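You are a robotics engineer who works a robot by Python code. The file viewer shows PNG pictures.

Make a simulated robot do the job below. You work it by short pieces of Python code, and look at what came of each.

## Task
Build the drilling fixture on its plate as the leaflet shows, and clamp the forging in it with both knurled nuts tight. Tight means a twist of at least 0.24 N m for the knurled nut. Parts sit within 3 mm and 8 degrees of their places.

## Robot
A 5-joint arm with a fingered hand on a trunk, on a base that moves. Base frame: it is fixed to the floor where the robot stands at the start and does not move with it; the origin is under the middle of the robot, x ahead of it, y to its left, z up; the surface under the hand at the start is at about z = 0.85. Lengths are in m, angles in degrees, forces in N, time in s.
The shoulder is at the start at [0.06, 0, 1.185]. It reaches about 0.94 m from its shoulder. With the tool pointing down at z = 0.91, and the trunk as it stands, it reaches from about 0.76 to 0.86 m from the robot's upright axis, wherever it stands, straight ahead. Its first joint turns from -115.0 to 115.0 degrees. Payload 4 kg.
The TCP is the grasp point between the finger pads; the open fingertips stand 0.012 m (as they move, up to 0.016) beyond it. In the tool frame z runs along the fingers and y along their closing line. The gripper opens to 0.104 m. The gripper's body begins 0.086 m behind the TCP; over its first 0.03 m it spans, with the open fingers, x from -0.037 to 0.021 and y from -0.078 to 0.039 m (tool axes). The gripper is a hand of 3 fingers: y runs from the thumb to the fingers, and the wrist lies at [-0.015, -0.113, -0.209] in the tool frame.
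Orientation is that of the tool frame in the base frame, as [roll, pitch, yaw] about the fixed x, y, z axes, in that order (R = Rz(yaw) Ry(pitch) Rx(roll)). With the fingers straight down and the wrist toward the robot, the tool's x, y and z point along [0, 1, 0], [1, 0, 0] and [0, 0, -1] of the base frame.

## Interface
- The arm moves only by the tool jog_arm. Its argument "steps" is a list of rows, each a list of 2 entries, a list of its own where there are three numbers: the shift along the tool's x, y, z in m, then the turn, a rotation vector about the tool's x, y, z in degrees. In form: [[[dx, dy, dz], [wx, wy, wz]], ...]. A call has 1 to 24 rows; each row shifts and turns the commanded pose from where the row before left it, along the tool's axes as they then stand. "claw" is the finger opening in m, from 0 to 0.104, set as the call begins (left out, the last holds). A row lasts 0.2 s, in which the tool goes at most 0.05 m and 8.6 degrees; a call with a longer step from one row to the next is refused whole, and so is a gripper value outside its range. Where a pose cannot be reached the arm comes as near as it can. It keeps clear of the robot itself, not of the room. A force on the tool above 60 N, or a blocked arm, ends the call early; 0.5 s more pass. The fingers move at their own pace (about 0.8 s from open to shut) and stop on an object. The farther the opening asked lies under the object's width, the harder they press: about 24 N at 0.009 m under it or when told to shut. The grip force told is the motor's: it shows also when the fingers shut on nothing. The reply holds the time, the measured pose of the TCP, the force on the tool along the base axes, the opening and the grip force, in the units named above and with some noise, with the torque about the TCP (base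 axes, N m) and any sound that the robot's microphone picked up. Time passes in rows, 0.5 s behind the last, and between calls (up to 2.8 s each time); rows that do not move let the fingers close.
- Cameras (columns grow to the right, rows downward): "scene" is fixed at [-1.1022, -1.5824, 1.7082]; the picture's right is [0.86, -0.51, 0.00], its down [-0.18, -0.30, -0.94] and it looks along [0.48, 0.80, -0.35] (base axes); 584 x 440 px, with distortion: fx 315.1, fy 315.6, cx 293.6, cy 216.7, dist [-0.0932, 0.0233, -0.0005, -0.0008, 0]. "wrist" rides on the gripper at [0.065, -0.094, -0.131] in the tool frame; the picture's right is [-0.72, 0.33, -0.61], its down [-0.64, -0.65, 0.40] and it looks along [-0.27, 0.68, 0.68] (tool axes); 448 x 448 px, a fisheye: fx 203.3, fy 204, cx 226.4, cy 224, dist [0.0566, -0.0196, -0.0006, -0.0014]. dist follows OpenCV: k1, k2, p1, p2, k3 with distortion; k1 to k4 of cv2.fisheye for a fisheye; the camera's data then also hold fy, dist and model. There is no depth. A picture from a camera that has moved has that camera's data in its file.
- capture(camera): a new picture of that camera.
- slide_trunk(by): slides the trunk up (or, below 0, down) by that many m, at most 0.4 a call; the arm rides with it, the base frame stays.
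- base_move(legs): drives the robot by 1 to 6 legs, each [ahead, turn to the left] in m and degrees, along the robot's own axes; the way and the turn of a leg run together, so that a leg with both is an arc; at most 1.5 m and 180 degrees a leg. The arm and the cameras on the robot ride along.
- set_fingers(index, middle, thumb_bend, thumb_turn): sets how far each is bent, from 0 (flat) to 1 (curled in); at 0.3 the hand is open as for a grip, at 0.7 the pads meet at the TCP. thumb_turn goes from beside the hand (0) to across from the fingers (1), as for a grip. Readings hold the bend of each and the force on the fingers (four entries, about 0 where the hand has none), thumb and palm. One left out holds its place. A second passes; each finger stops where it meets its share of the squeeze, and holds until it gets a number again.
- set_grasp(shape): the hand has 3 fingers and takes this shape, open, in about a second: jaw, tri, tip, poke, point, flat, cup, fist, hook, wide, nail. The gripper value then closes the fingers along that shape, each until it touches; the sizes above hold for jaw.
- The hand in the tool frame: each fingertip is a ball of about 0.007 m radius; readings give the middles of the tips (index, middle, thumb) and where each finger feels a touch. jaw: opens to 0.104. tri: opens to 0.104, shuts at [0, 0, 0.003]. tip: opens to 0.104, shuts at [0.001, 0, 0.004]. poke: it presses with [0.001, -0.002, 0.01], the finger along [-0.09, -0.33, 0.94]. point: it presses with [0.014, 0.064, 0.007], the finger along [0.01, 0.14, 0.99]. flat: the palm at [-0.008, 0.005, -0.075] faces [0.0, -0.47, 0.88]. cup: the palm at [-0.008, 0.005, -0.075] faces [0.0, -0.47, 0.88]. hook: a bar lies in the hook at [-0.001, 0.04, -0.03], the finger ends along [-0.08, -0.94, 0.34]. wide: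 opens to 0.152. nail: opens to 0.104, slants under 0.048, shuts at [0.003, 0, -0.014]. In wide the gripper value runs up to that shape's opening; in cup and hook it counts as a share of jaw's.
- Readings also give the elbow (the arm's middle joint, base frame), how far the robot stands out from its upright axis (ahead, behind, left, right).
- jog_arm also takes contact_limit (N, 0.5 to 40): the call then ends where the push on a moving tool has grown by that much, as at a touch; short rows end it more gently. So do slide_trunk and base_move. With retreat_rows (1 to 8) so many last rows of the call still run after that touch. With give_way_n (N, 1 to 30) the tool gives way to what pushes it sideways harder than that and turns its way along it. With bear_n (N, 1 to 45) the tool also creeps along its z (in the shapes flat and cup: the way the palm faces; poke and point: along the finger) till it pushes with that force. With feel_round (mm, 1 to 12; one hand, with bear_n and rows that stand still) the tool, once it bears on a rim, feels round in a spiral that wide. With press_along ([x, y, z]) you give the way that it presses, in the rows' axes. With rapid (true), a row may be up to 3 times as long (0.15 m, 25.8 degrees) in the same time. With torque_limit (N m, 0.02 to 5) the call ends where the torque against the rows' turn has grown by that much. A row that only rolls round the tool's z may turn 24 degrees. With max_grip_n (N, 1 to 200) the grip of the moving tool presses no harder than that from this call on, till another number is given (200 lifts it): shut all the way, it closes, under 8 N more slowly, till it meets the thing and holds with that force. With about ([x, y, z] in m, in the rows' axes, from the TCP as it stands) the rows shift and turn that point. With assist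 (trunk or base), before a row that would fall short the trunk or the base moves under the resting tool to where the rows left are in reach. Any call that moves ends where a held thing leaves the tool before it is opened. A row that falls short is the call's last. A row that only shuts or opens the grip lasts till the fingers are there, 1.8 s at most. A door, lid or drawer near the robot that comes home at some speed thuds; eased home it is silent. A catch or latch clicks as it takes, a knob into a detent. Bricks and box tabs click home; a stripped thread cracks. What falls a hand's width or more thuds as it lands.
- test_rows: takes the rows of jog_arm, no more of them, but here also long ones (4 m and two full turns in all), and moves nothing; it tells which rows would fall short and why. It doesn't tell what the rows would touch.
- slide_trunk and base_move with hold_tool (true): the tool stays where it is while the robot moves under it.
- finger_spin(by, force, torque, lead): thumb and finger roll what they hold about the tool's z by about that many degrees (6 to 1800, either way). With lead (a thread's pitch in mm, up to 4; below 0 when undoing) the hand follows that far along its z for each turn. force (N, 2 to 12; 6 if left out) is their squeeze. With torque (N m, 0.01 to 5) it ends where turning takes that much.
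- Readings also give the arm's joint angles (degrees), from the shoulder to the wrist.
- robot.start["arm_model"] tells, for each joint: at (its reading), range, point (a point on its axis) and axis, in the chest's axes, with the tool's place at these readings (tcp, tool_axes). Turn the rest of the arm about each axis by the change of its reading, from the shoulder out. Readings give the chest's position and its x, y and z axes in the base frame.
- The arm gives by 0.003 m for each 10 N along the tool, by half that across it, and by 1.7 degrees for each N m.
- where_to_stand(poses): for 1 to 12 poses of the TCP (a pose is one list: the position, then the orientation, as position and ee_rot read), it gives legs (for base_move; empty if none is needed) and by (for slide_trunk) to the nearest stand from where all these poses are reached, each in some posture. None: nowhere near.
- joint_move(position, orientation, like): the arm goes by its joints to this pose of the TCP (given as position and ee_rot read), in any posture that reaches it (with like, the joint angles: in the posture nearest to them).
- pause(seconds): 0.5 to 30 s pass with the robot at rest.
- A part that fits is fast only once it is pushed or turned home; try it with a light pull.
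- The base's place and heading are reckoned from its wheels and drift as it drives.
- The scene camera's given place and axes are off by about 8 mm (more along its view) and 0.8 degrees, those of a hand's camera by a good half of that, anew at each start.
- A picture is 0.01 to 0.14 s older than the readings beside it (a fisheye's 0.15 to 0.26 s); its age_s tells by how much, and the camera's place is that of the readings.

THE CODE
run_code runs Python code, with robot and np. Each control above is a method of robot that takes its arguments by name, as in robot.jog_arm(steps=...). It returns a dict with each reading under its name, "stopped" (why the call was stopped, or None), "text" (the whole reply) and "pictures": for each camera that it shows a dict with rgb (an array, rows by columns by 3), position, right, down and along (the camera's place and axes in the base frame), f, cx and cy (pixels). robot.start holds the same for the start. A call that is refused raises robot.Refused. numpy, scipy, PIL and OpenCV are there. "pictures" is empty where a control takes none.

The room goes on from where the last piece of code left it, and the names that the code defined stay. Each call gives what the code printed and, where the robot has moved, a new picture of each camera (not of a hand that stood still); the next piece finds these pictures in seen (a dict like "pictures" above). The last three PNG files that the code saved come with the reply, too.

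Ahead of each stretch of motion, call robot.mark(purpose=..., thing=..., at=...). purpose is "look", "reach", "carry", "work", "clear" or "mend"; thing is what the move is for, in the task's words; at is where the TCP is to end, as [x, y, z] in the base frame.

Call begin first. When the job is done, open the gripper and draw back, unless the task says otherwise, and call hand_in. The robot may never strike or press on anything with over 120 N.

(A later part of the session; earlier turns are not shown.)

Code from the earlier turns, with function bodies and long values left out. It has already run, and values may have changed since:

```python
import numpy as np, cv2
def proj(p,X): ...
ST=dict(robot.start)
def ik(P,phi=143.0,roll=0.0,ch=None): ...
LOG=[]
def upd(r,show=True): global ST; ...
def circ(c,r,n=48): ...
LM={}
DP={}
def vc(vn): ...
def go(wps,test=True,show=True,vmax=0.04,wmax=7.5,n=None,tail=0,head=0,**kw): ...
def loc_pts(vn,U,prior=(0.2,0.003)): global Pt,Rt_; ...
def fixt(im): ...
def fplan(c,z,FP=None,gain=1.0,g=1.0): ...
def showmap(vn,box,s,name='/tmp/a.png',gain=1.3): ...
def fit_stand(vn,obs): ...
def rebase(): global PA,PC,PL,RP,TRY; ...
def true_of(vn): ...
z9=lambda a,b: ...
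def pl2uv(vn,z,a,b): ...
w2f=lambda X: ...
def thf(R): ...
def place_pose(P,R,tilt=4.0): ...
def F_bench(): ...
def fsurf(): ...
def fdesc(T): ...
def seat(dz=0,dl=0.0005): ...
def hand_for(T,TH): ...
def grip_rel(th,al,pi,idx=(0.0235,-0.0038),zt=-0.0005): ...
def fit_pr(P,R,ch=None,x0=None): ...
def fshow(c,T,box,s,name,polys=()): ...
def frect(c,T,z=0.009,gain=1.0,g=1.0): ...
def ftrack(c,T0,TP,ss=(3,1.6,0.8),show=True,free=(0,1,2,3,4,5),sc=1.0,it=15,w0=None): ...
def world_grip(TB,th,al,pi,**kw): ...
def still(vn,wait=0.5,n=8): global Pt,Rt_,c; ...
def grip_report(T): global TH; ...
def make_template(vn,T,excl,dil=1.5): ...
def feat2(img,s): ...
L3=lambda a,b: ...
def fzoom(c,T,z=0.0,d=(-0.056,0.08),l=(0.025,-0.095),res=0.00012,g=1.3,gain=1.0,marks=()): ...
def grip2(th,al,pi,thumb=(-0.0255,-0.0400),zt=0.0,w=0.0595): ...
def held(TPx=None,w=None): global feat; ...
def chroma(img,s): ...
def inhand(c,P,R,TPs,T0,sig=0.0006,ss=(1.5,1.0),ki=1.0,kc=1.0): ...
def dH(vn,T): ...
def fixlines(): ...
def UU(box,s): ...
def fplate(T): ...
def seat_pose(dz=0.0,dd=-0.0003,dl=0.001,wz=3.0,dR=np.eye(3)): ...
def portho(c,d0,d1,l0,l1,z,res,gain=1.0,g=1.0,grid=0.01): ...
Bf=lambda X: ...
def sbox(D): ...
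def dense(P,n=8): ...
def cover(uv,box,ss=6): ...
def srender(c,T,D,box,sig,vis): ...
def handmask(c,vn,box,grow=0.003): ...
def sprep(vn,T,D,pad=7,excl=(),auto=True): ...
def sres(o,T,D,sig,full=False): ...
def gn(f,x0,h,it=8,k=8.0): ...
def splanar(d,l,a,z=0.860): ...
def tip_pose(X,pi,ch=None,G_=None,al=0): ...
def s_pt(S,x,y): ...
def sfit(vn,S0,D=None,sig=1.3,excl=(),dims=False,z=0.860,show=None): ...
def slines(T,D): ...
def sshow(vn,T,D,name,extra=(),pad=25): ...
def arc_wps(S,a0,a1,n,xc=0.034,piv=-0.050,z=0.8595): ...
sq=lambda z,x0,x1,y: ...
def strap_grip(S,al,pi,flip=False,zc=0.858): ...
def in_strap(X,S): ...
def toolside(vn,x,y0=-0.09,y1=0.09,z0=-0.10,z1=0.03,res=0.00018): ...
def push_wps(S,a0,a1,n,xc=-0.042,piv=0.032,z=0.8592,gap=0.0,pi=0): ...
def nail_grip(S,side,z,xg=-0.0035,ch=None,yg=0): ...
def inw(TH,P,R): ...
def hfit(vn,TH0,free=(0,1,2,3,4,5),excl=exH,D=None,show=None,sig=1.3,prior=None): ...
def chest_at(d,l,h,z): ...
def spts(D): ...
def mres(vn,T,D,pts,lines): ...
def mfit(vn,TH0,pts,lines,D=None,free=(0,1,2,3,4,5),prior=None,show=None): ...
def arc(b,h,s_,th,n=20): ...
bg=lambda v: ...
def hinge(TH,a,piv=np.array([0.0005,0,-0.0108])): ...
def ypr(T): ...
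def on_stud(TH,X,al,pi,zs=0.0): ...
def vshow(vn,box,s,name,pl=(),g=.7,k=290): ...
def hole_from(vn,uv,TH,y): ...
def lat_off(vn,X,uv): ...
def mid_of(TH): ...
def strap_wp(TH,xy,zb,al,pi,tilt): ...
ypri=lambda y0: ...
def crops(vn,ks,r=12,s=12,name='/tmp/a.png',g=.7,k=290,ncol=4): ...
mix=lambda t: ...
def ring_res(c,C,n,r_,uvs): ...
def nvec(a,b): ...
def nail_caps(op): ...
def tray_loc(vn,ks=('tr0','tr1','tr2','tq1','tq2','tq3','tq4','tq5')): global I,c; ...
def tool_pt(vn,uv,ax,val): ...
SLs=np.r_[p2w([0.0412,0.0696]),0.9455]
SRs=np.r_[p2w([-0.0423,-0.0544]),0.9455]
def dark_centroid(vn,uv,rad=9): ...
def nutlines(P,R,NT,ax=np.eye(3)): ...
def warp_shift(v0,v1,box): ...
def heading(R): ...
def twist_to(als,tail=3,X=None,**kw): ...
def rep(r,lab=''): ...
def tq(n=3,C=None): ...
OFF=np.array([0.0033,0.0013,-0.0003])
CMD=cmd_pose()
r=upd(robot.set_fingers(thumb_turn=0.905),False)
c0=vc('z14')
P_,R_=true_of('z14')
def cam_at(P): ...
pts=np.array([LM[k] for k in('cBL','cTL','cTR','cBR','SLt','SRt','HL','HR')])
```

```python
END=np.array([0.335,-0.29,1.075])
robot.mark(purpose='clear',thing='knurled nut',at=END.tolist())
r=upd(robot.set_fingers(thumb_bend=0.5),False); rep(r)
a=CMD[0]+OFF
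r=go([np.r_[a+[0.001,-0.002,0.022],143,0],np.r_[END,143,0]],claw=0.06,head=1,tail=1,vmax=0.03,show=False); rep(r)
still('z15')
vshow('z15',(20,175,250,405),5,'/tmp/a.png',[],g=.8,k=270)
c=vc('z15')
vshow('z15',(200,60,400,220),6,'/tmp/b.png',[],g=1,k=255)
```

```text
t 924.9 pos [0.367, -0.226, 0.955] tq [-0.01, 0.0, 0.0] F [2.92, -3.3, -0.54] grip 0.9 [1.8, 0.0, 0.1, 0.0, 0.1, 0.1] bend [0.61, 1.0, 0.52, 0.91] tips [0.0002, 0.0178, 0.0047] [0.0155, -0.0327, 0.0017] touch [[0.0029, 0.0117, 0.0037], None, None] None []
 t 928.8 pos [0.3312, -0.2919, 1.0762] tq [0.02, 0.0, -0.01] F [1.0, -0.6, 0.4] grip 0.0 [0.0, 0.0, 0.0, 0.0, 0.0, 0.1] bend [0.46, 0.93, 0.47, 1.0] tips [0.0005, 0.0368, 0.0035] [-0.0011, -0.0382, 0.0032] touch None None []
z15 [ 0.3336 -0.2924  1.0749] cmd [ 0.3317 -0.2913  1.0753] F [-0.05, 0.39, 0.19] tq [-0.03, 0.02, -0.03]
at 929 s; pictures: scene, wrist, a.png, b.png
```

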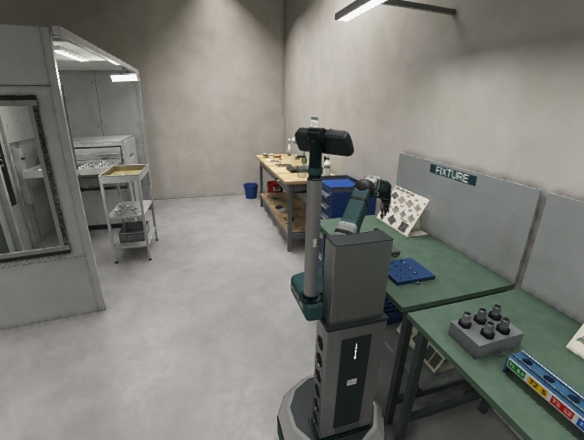

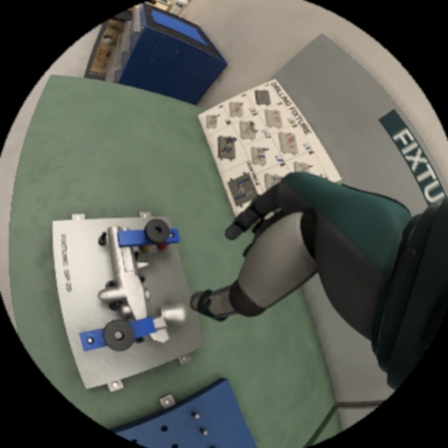

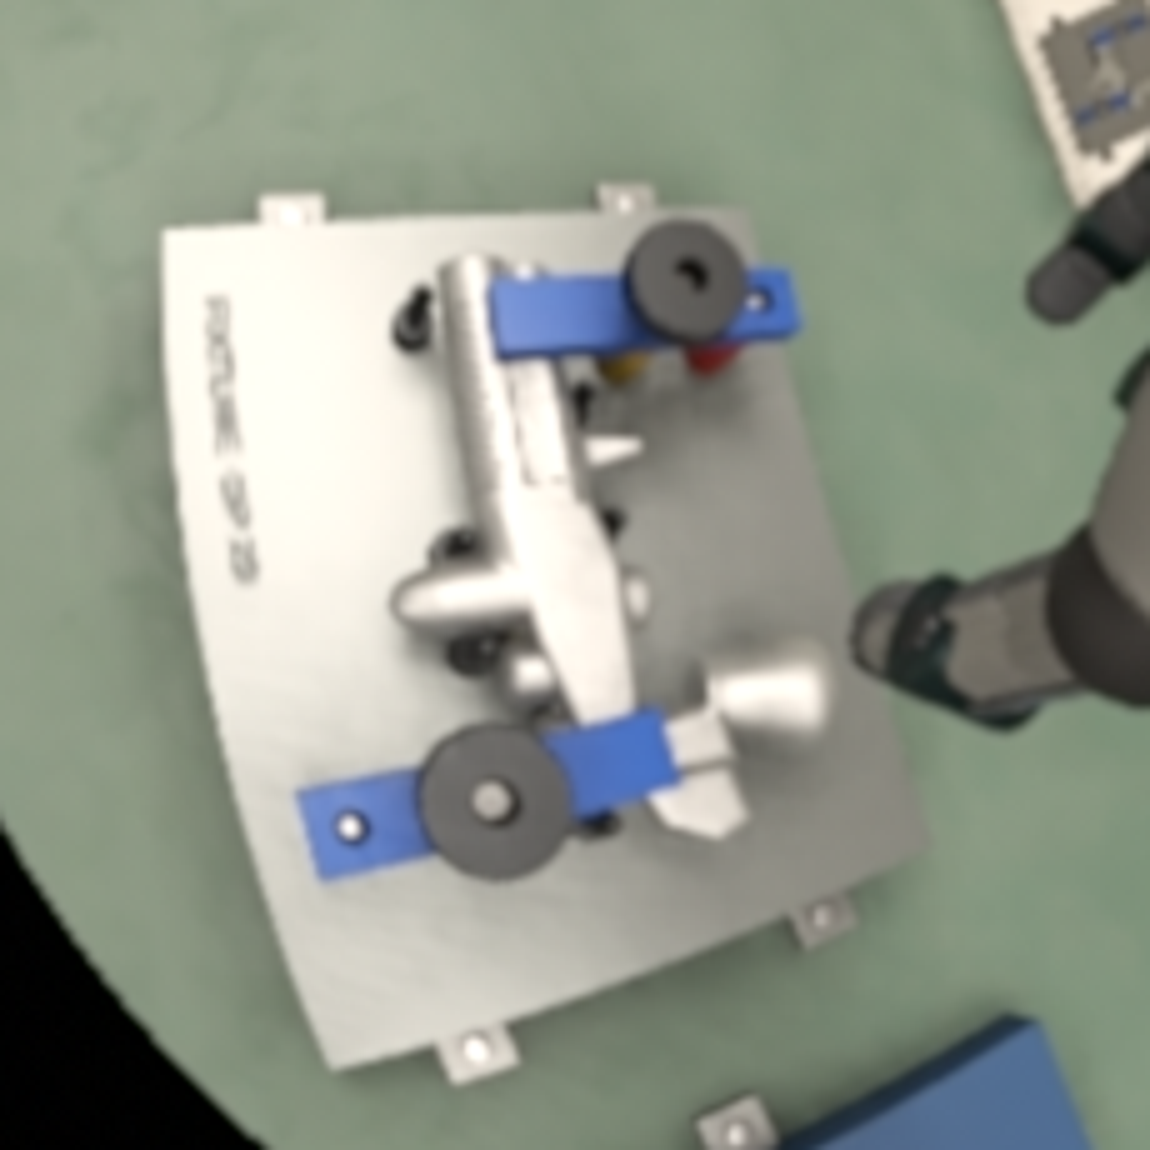

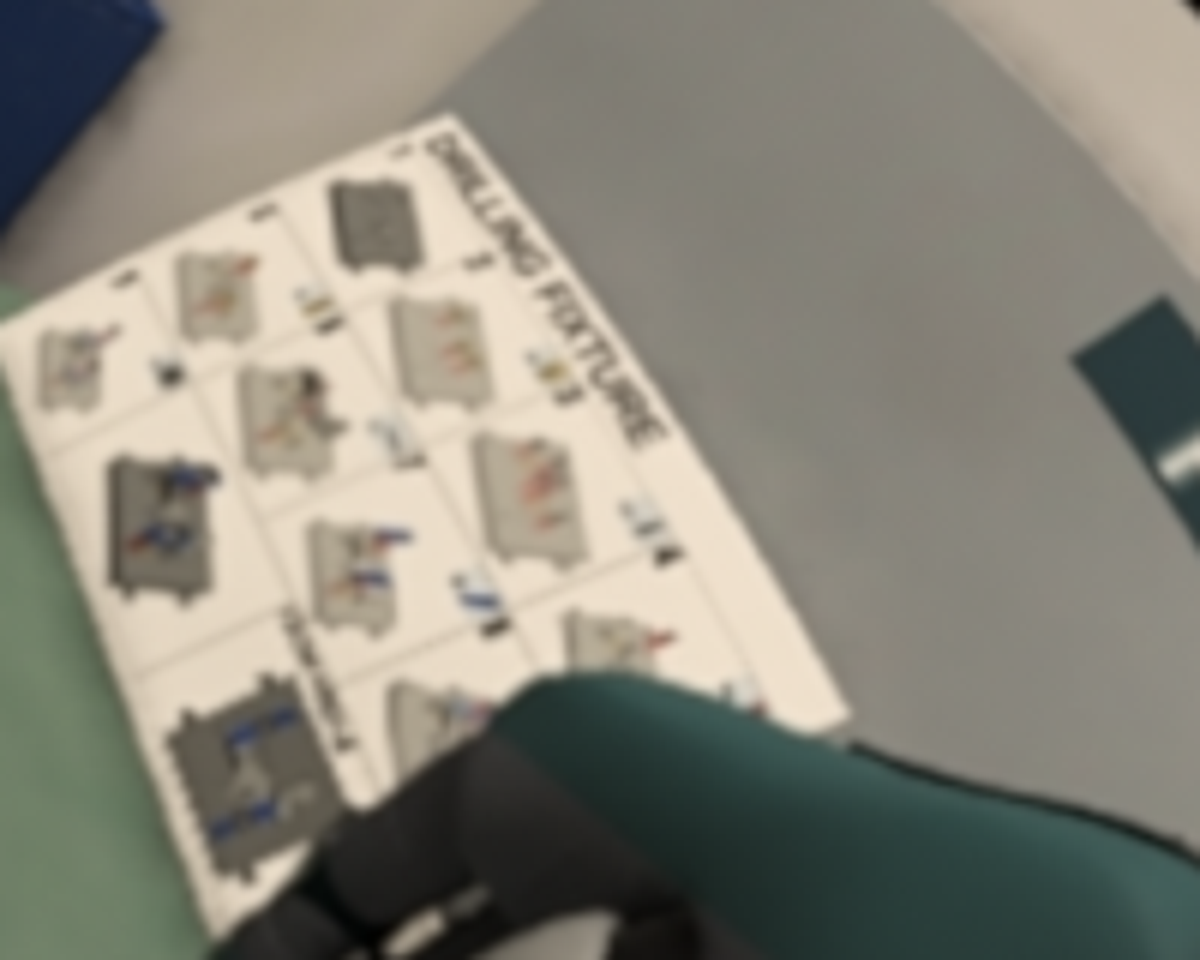

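```python
DP['z15']=np.r_[0,0,0,0.002,0.001,0]
UUf=UU if callable(UU) else None
f=UUf((20,175,250,405),5)
U={'cBL':f(163,231),'cTL':f(750,205),'cTR':f(932,853),'cBR':f(333,1072),'Lhh':f(760,299),'Rhh':f(352,827)}
loc_pts('z15',U,prior=(0.5,0.005)); c=vc('z15')
pl=[]
for S in(SLs,SRs):
    pl+=[(circ(np.r_[S[:2],0.9555],0.0165),(255,255,0)),(circ(np.r_[S[:2],0.9555],0.0045),(255,255,0))]
for s in'LR':
    V=[LM[s+'V%d'%i] for i in(0,1,2,3,0)]; pl.append((np.concatenate([np.linspace(a,b,8) for a,b in zip(V,V[1:])]),(255,0,0)))
for i in range(1,7): X=LM['P%d'%i]; pl+=[(circ(X,0.006),(0,255,255)),(np.array([X,X+[0,0,0.041]]),(0,255,255))]
vshow('z15',(45,205,215,395),6,'/tmp/a.png',pl,g=.8,k=270)
print(ST['ft_force'],ST['finger forces'])
print([l['clock'] for l in LOG if l['clock']>640 and ('sound' in l['text'] or 'crack' in l['text'])])
```

```text
[0.16 0.14 0.7  0.18 1.03 0.03] [-0.04  0.4   0.19] [1.4 1.4 0.2] true [ 0.335  -0.2909  1.0752] OFF [ 3.3  0.4 -0.2]
[-0.5, 0.3, -0.5] [0.0, 0.1, 0.1, 0.0, 0.0, 0.0]
[]
at 929 s; pictures: a.png
```

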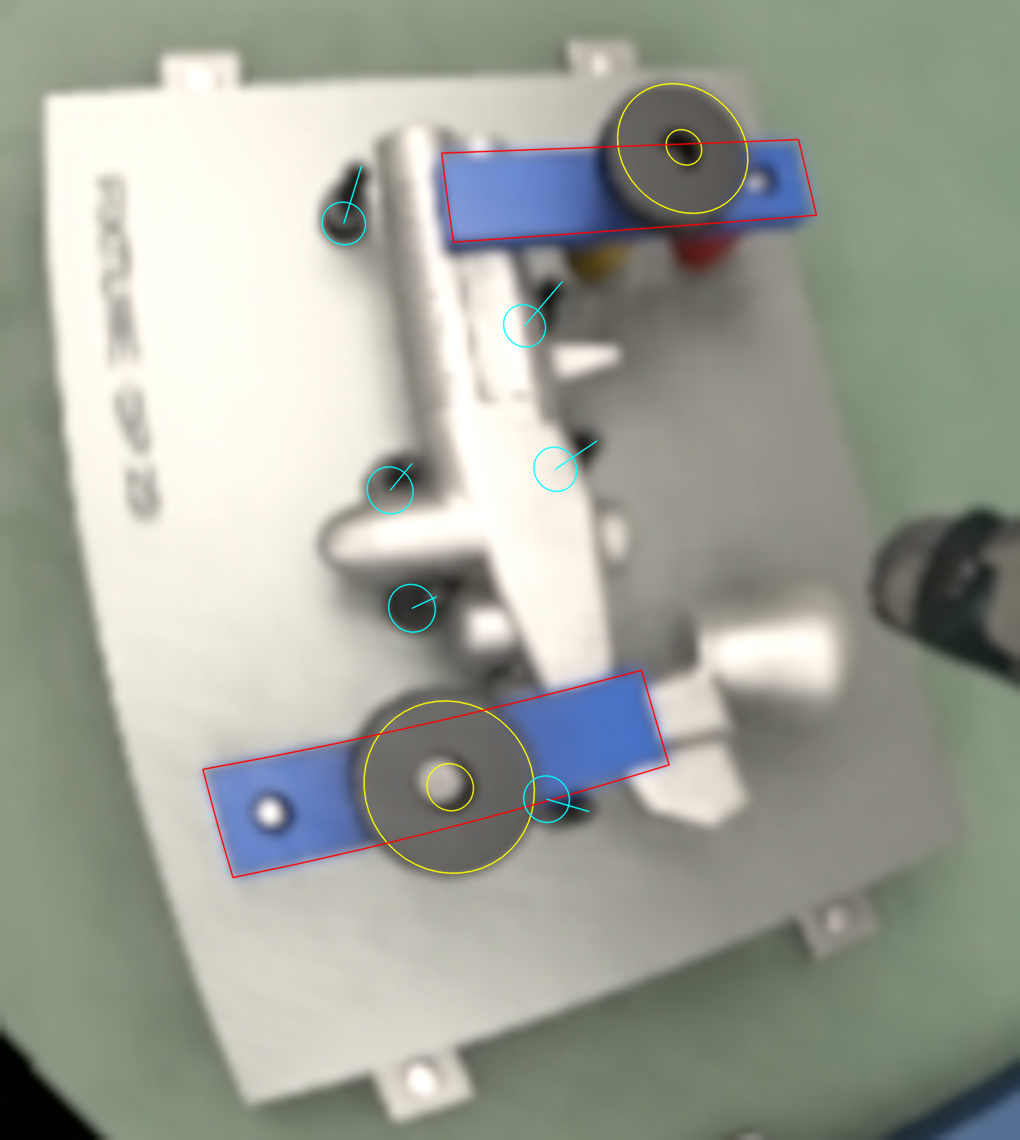

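Request:
hand_in()

```text
Handed in.
```

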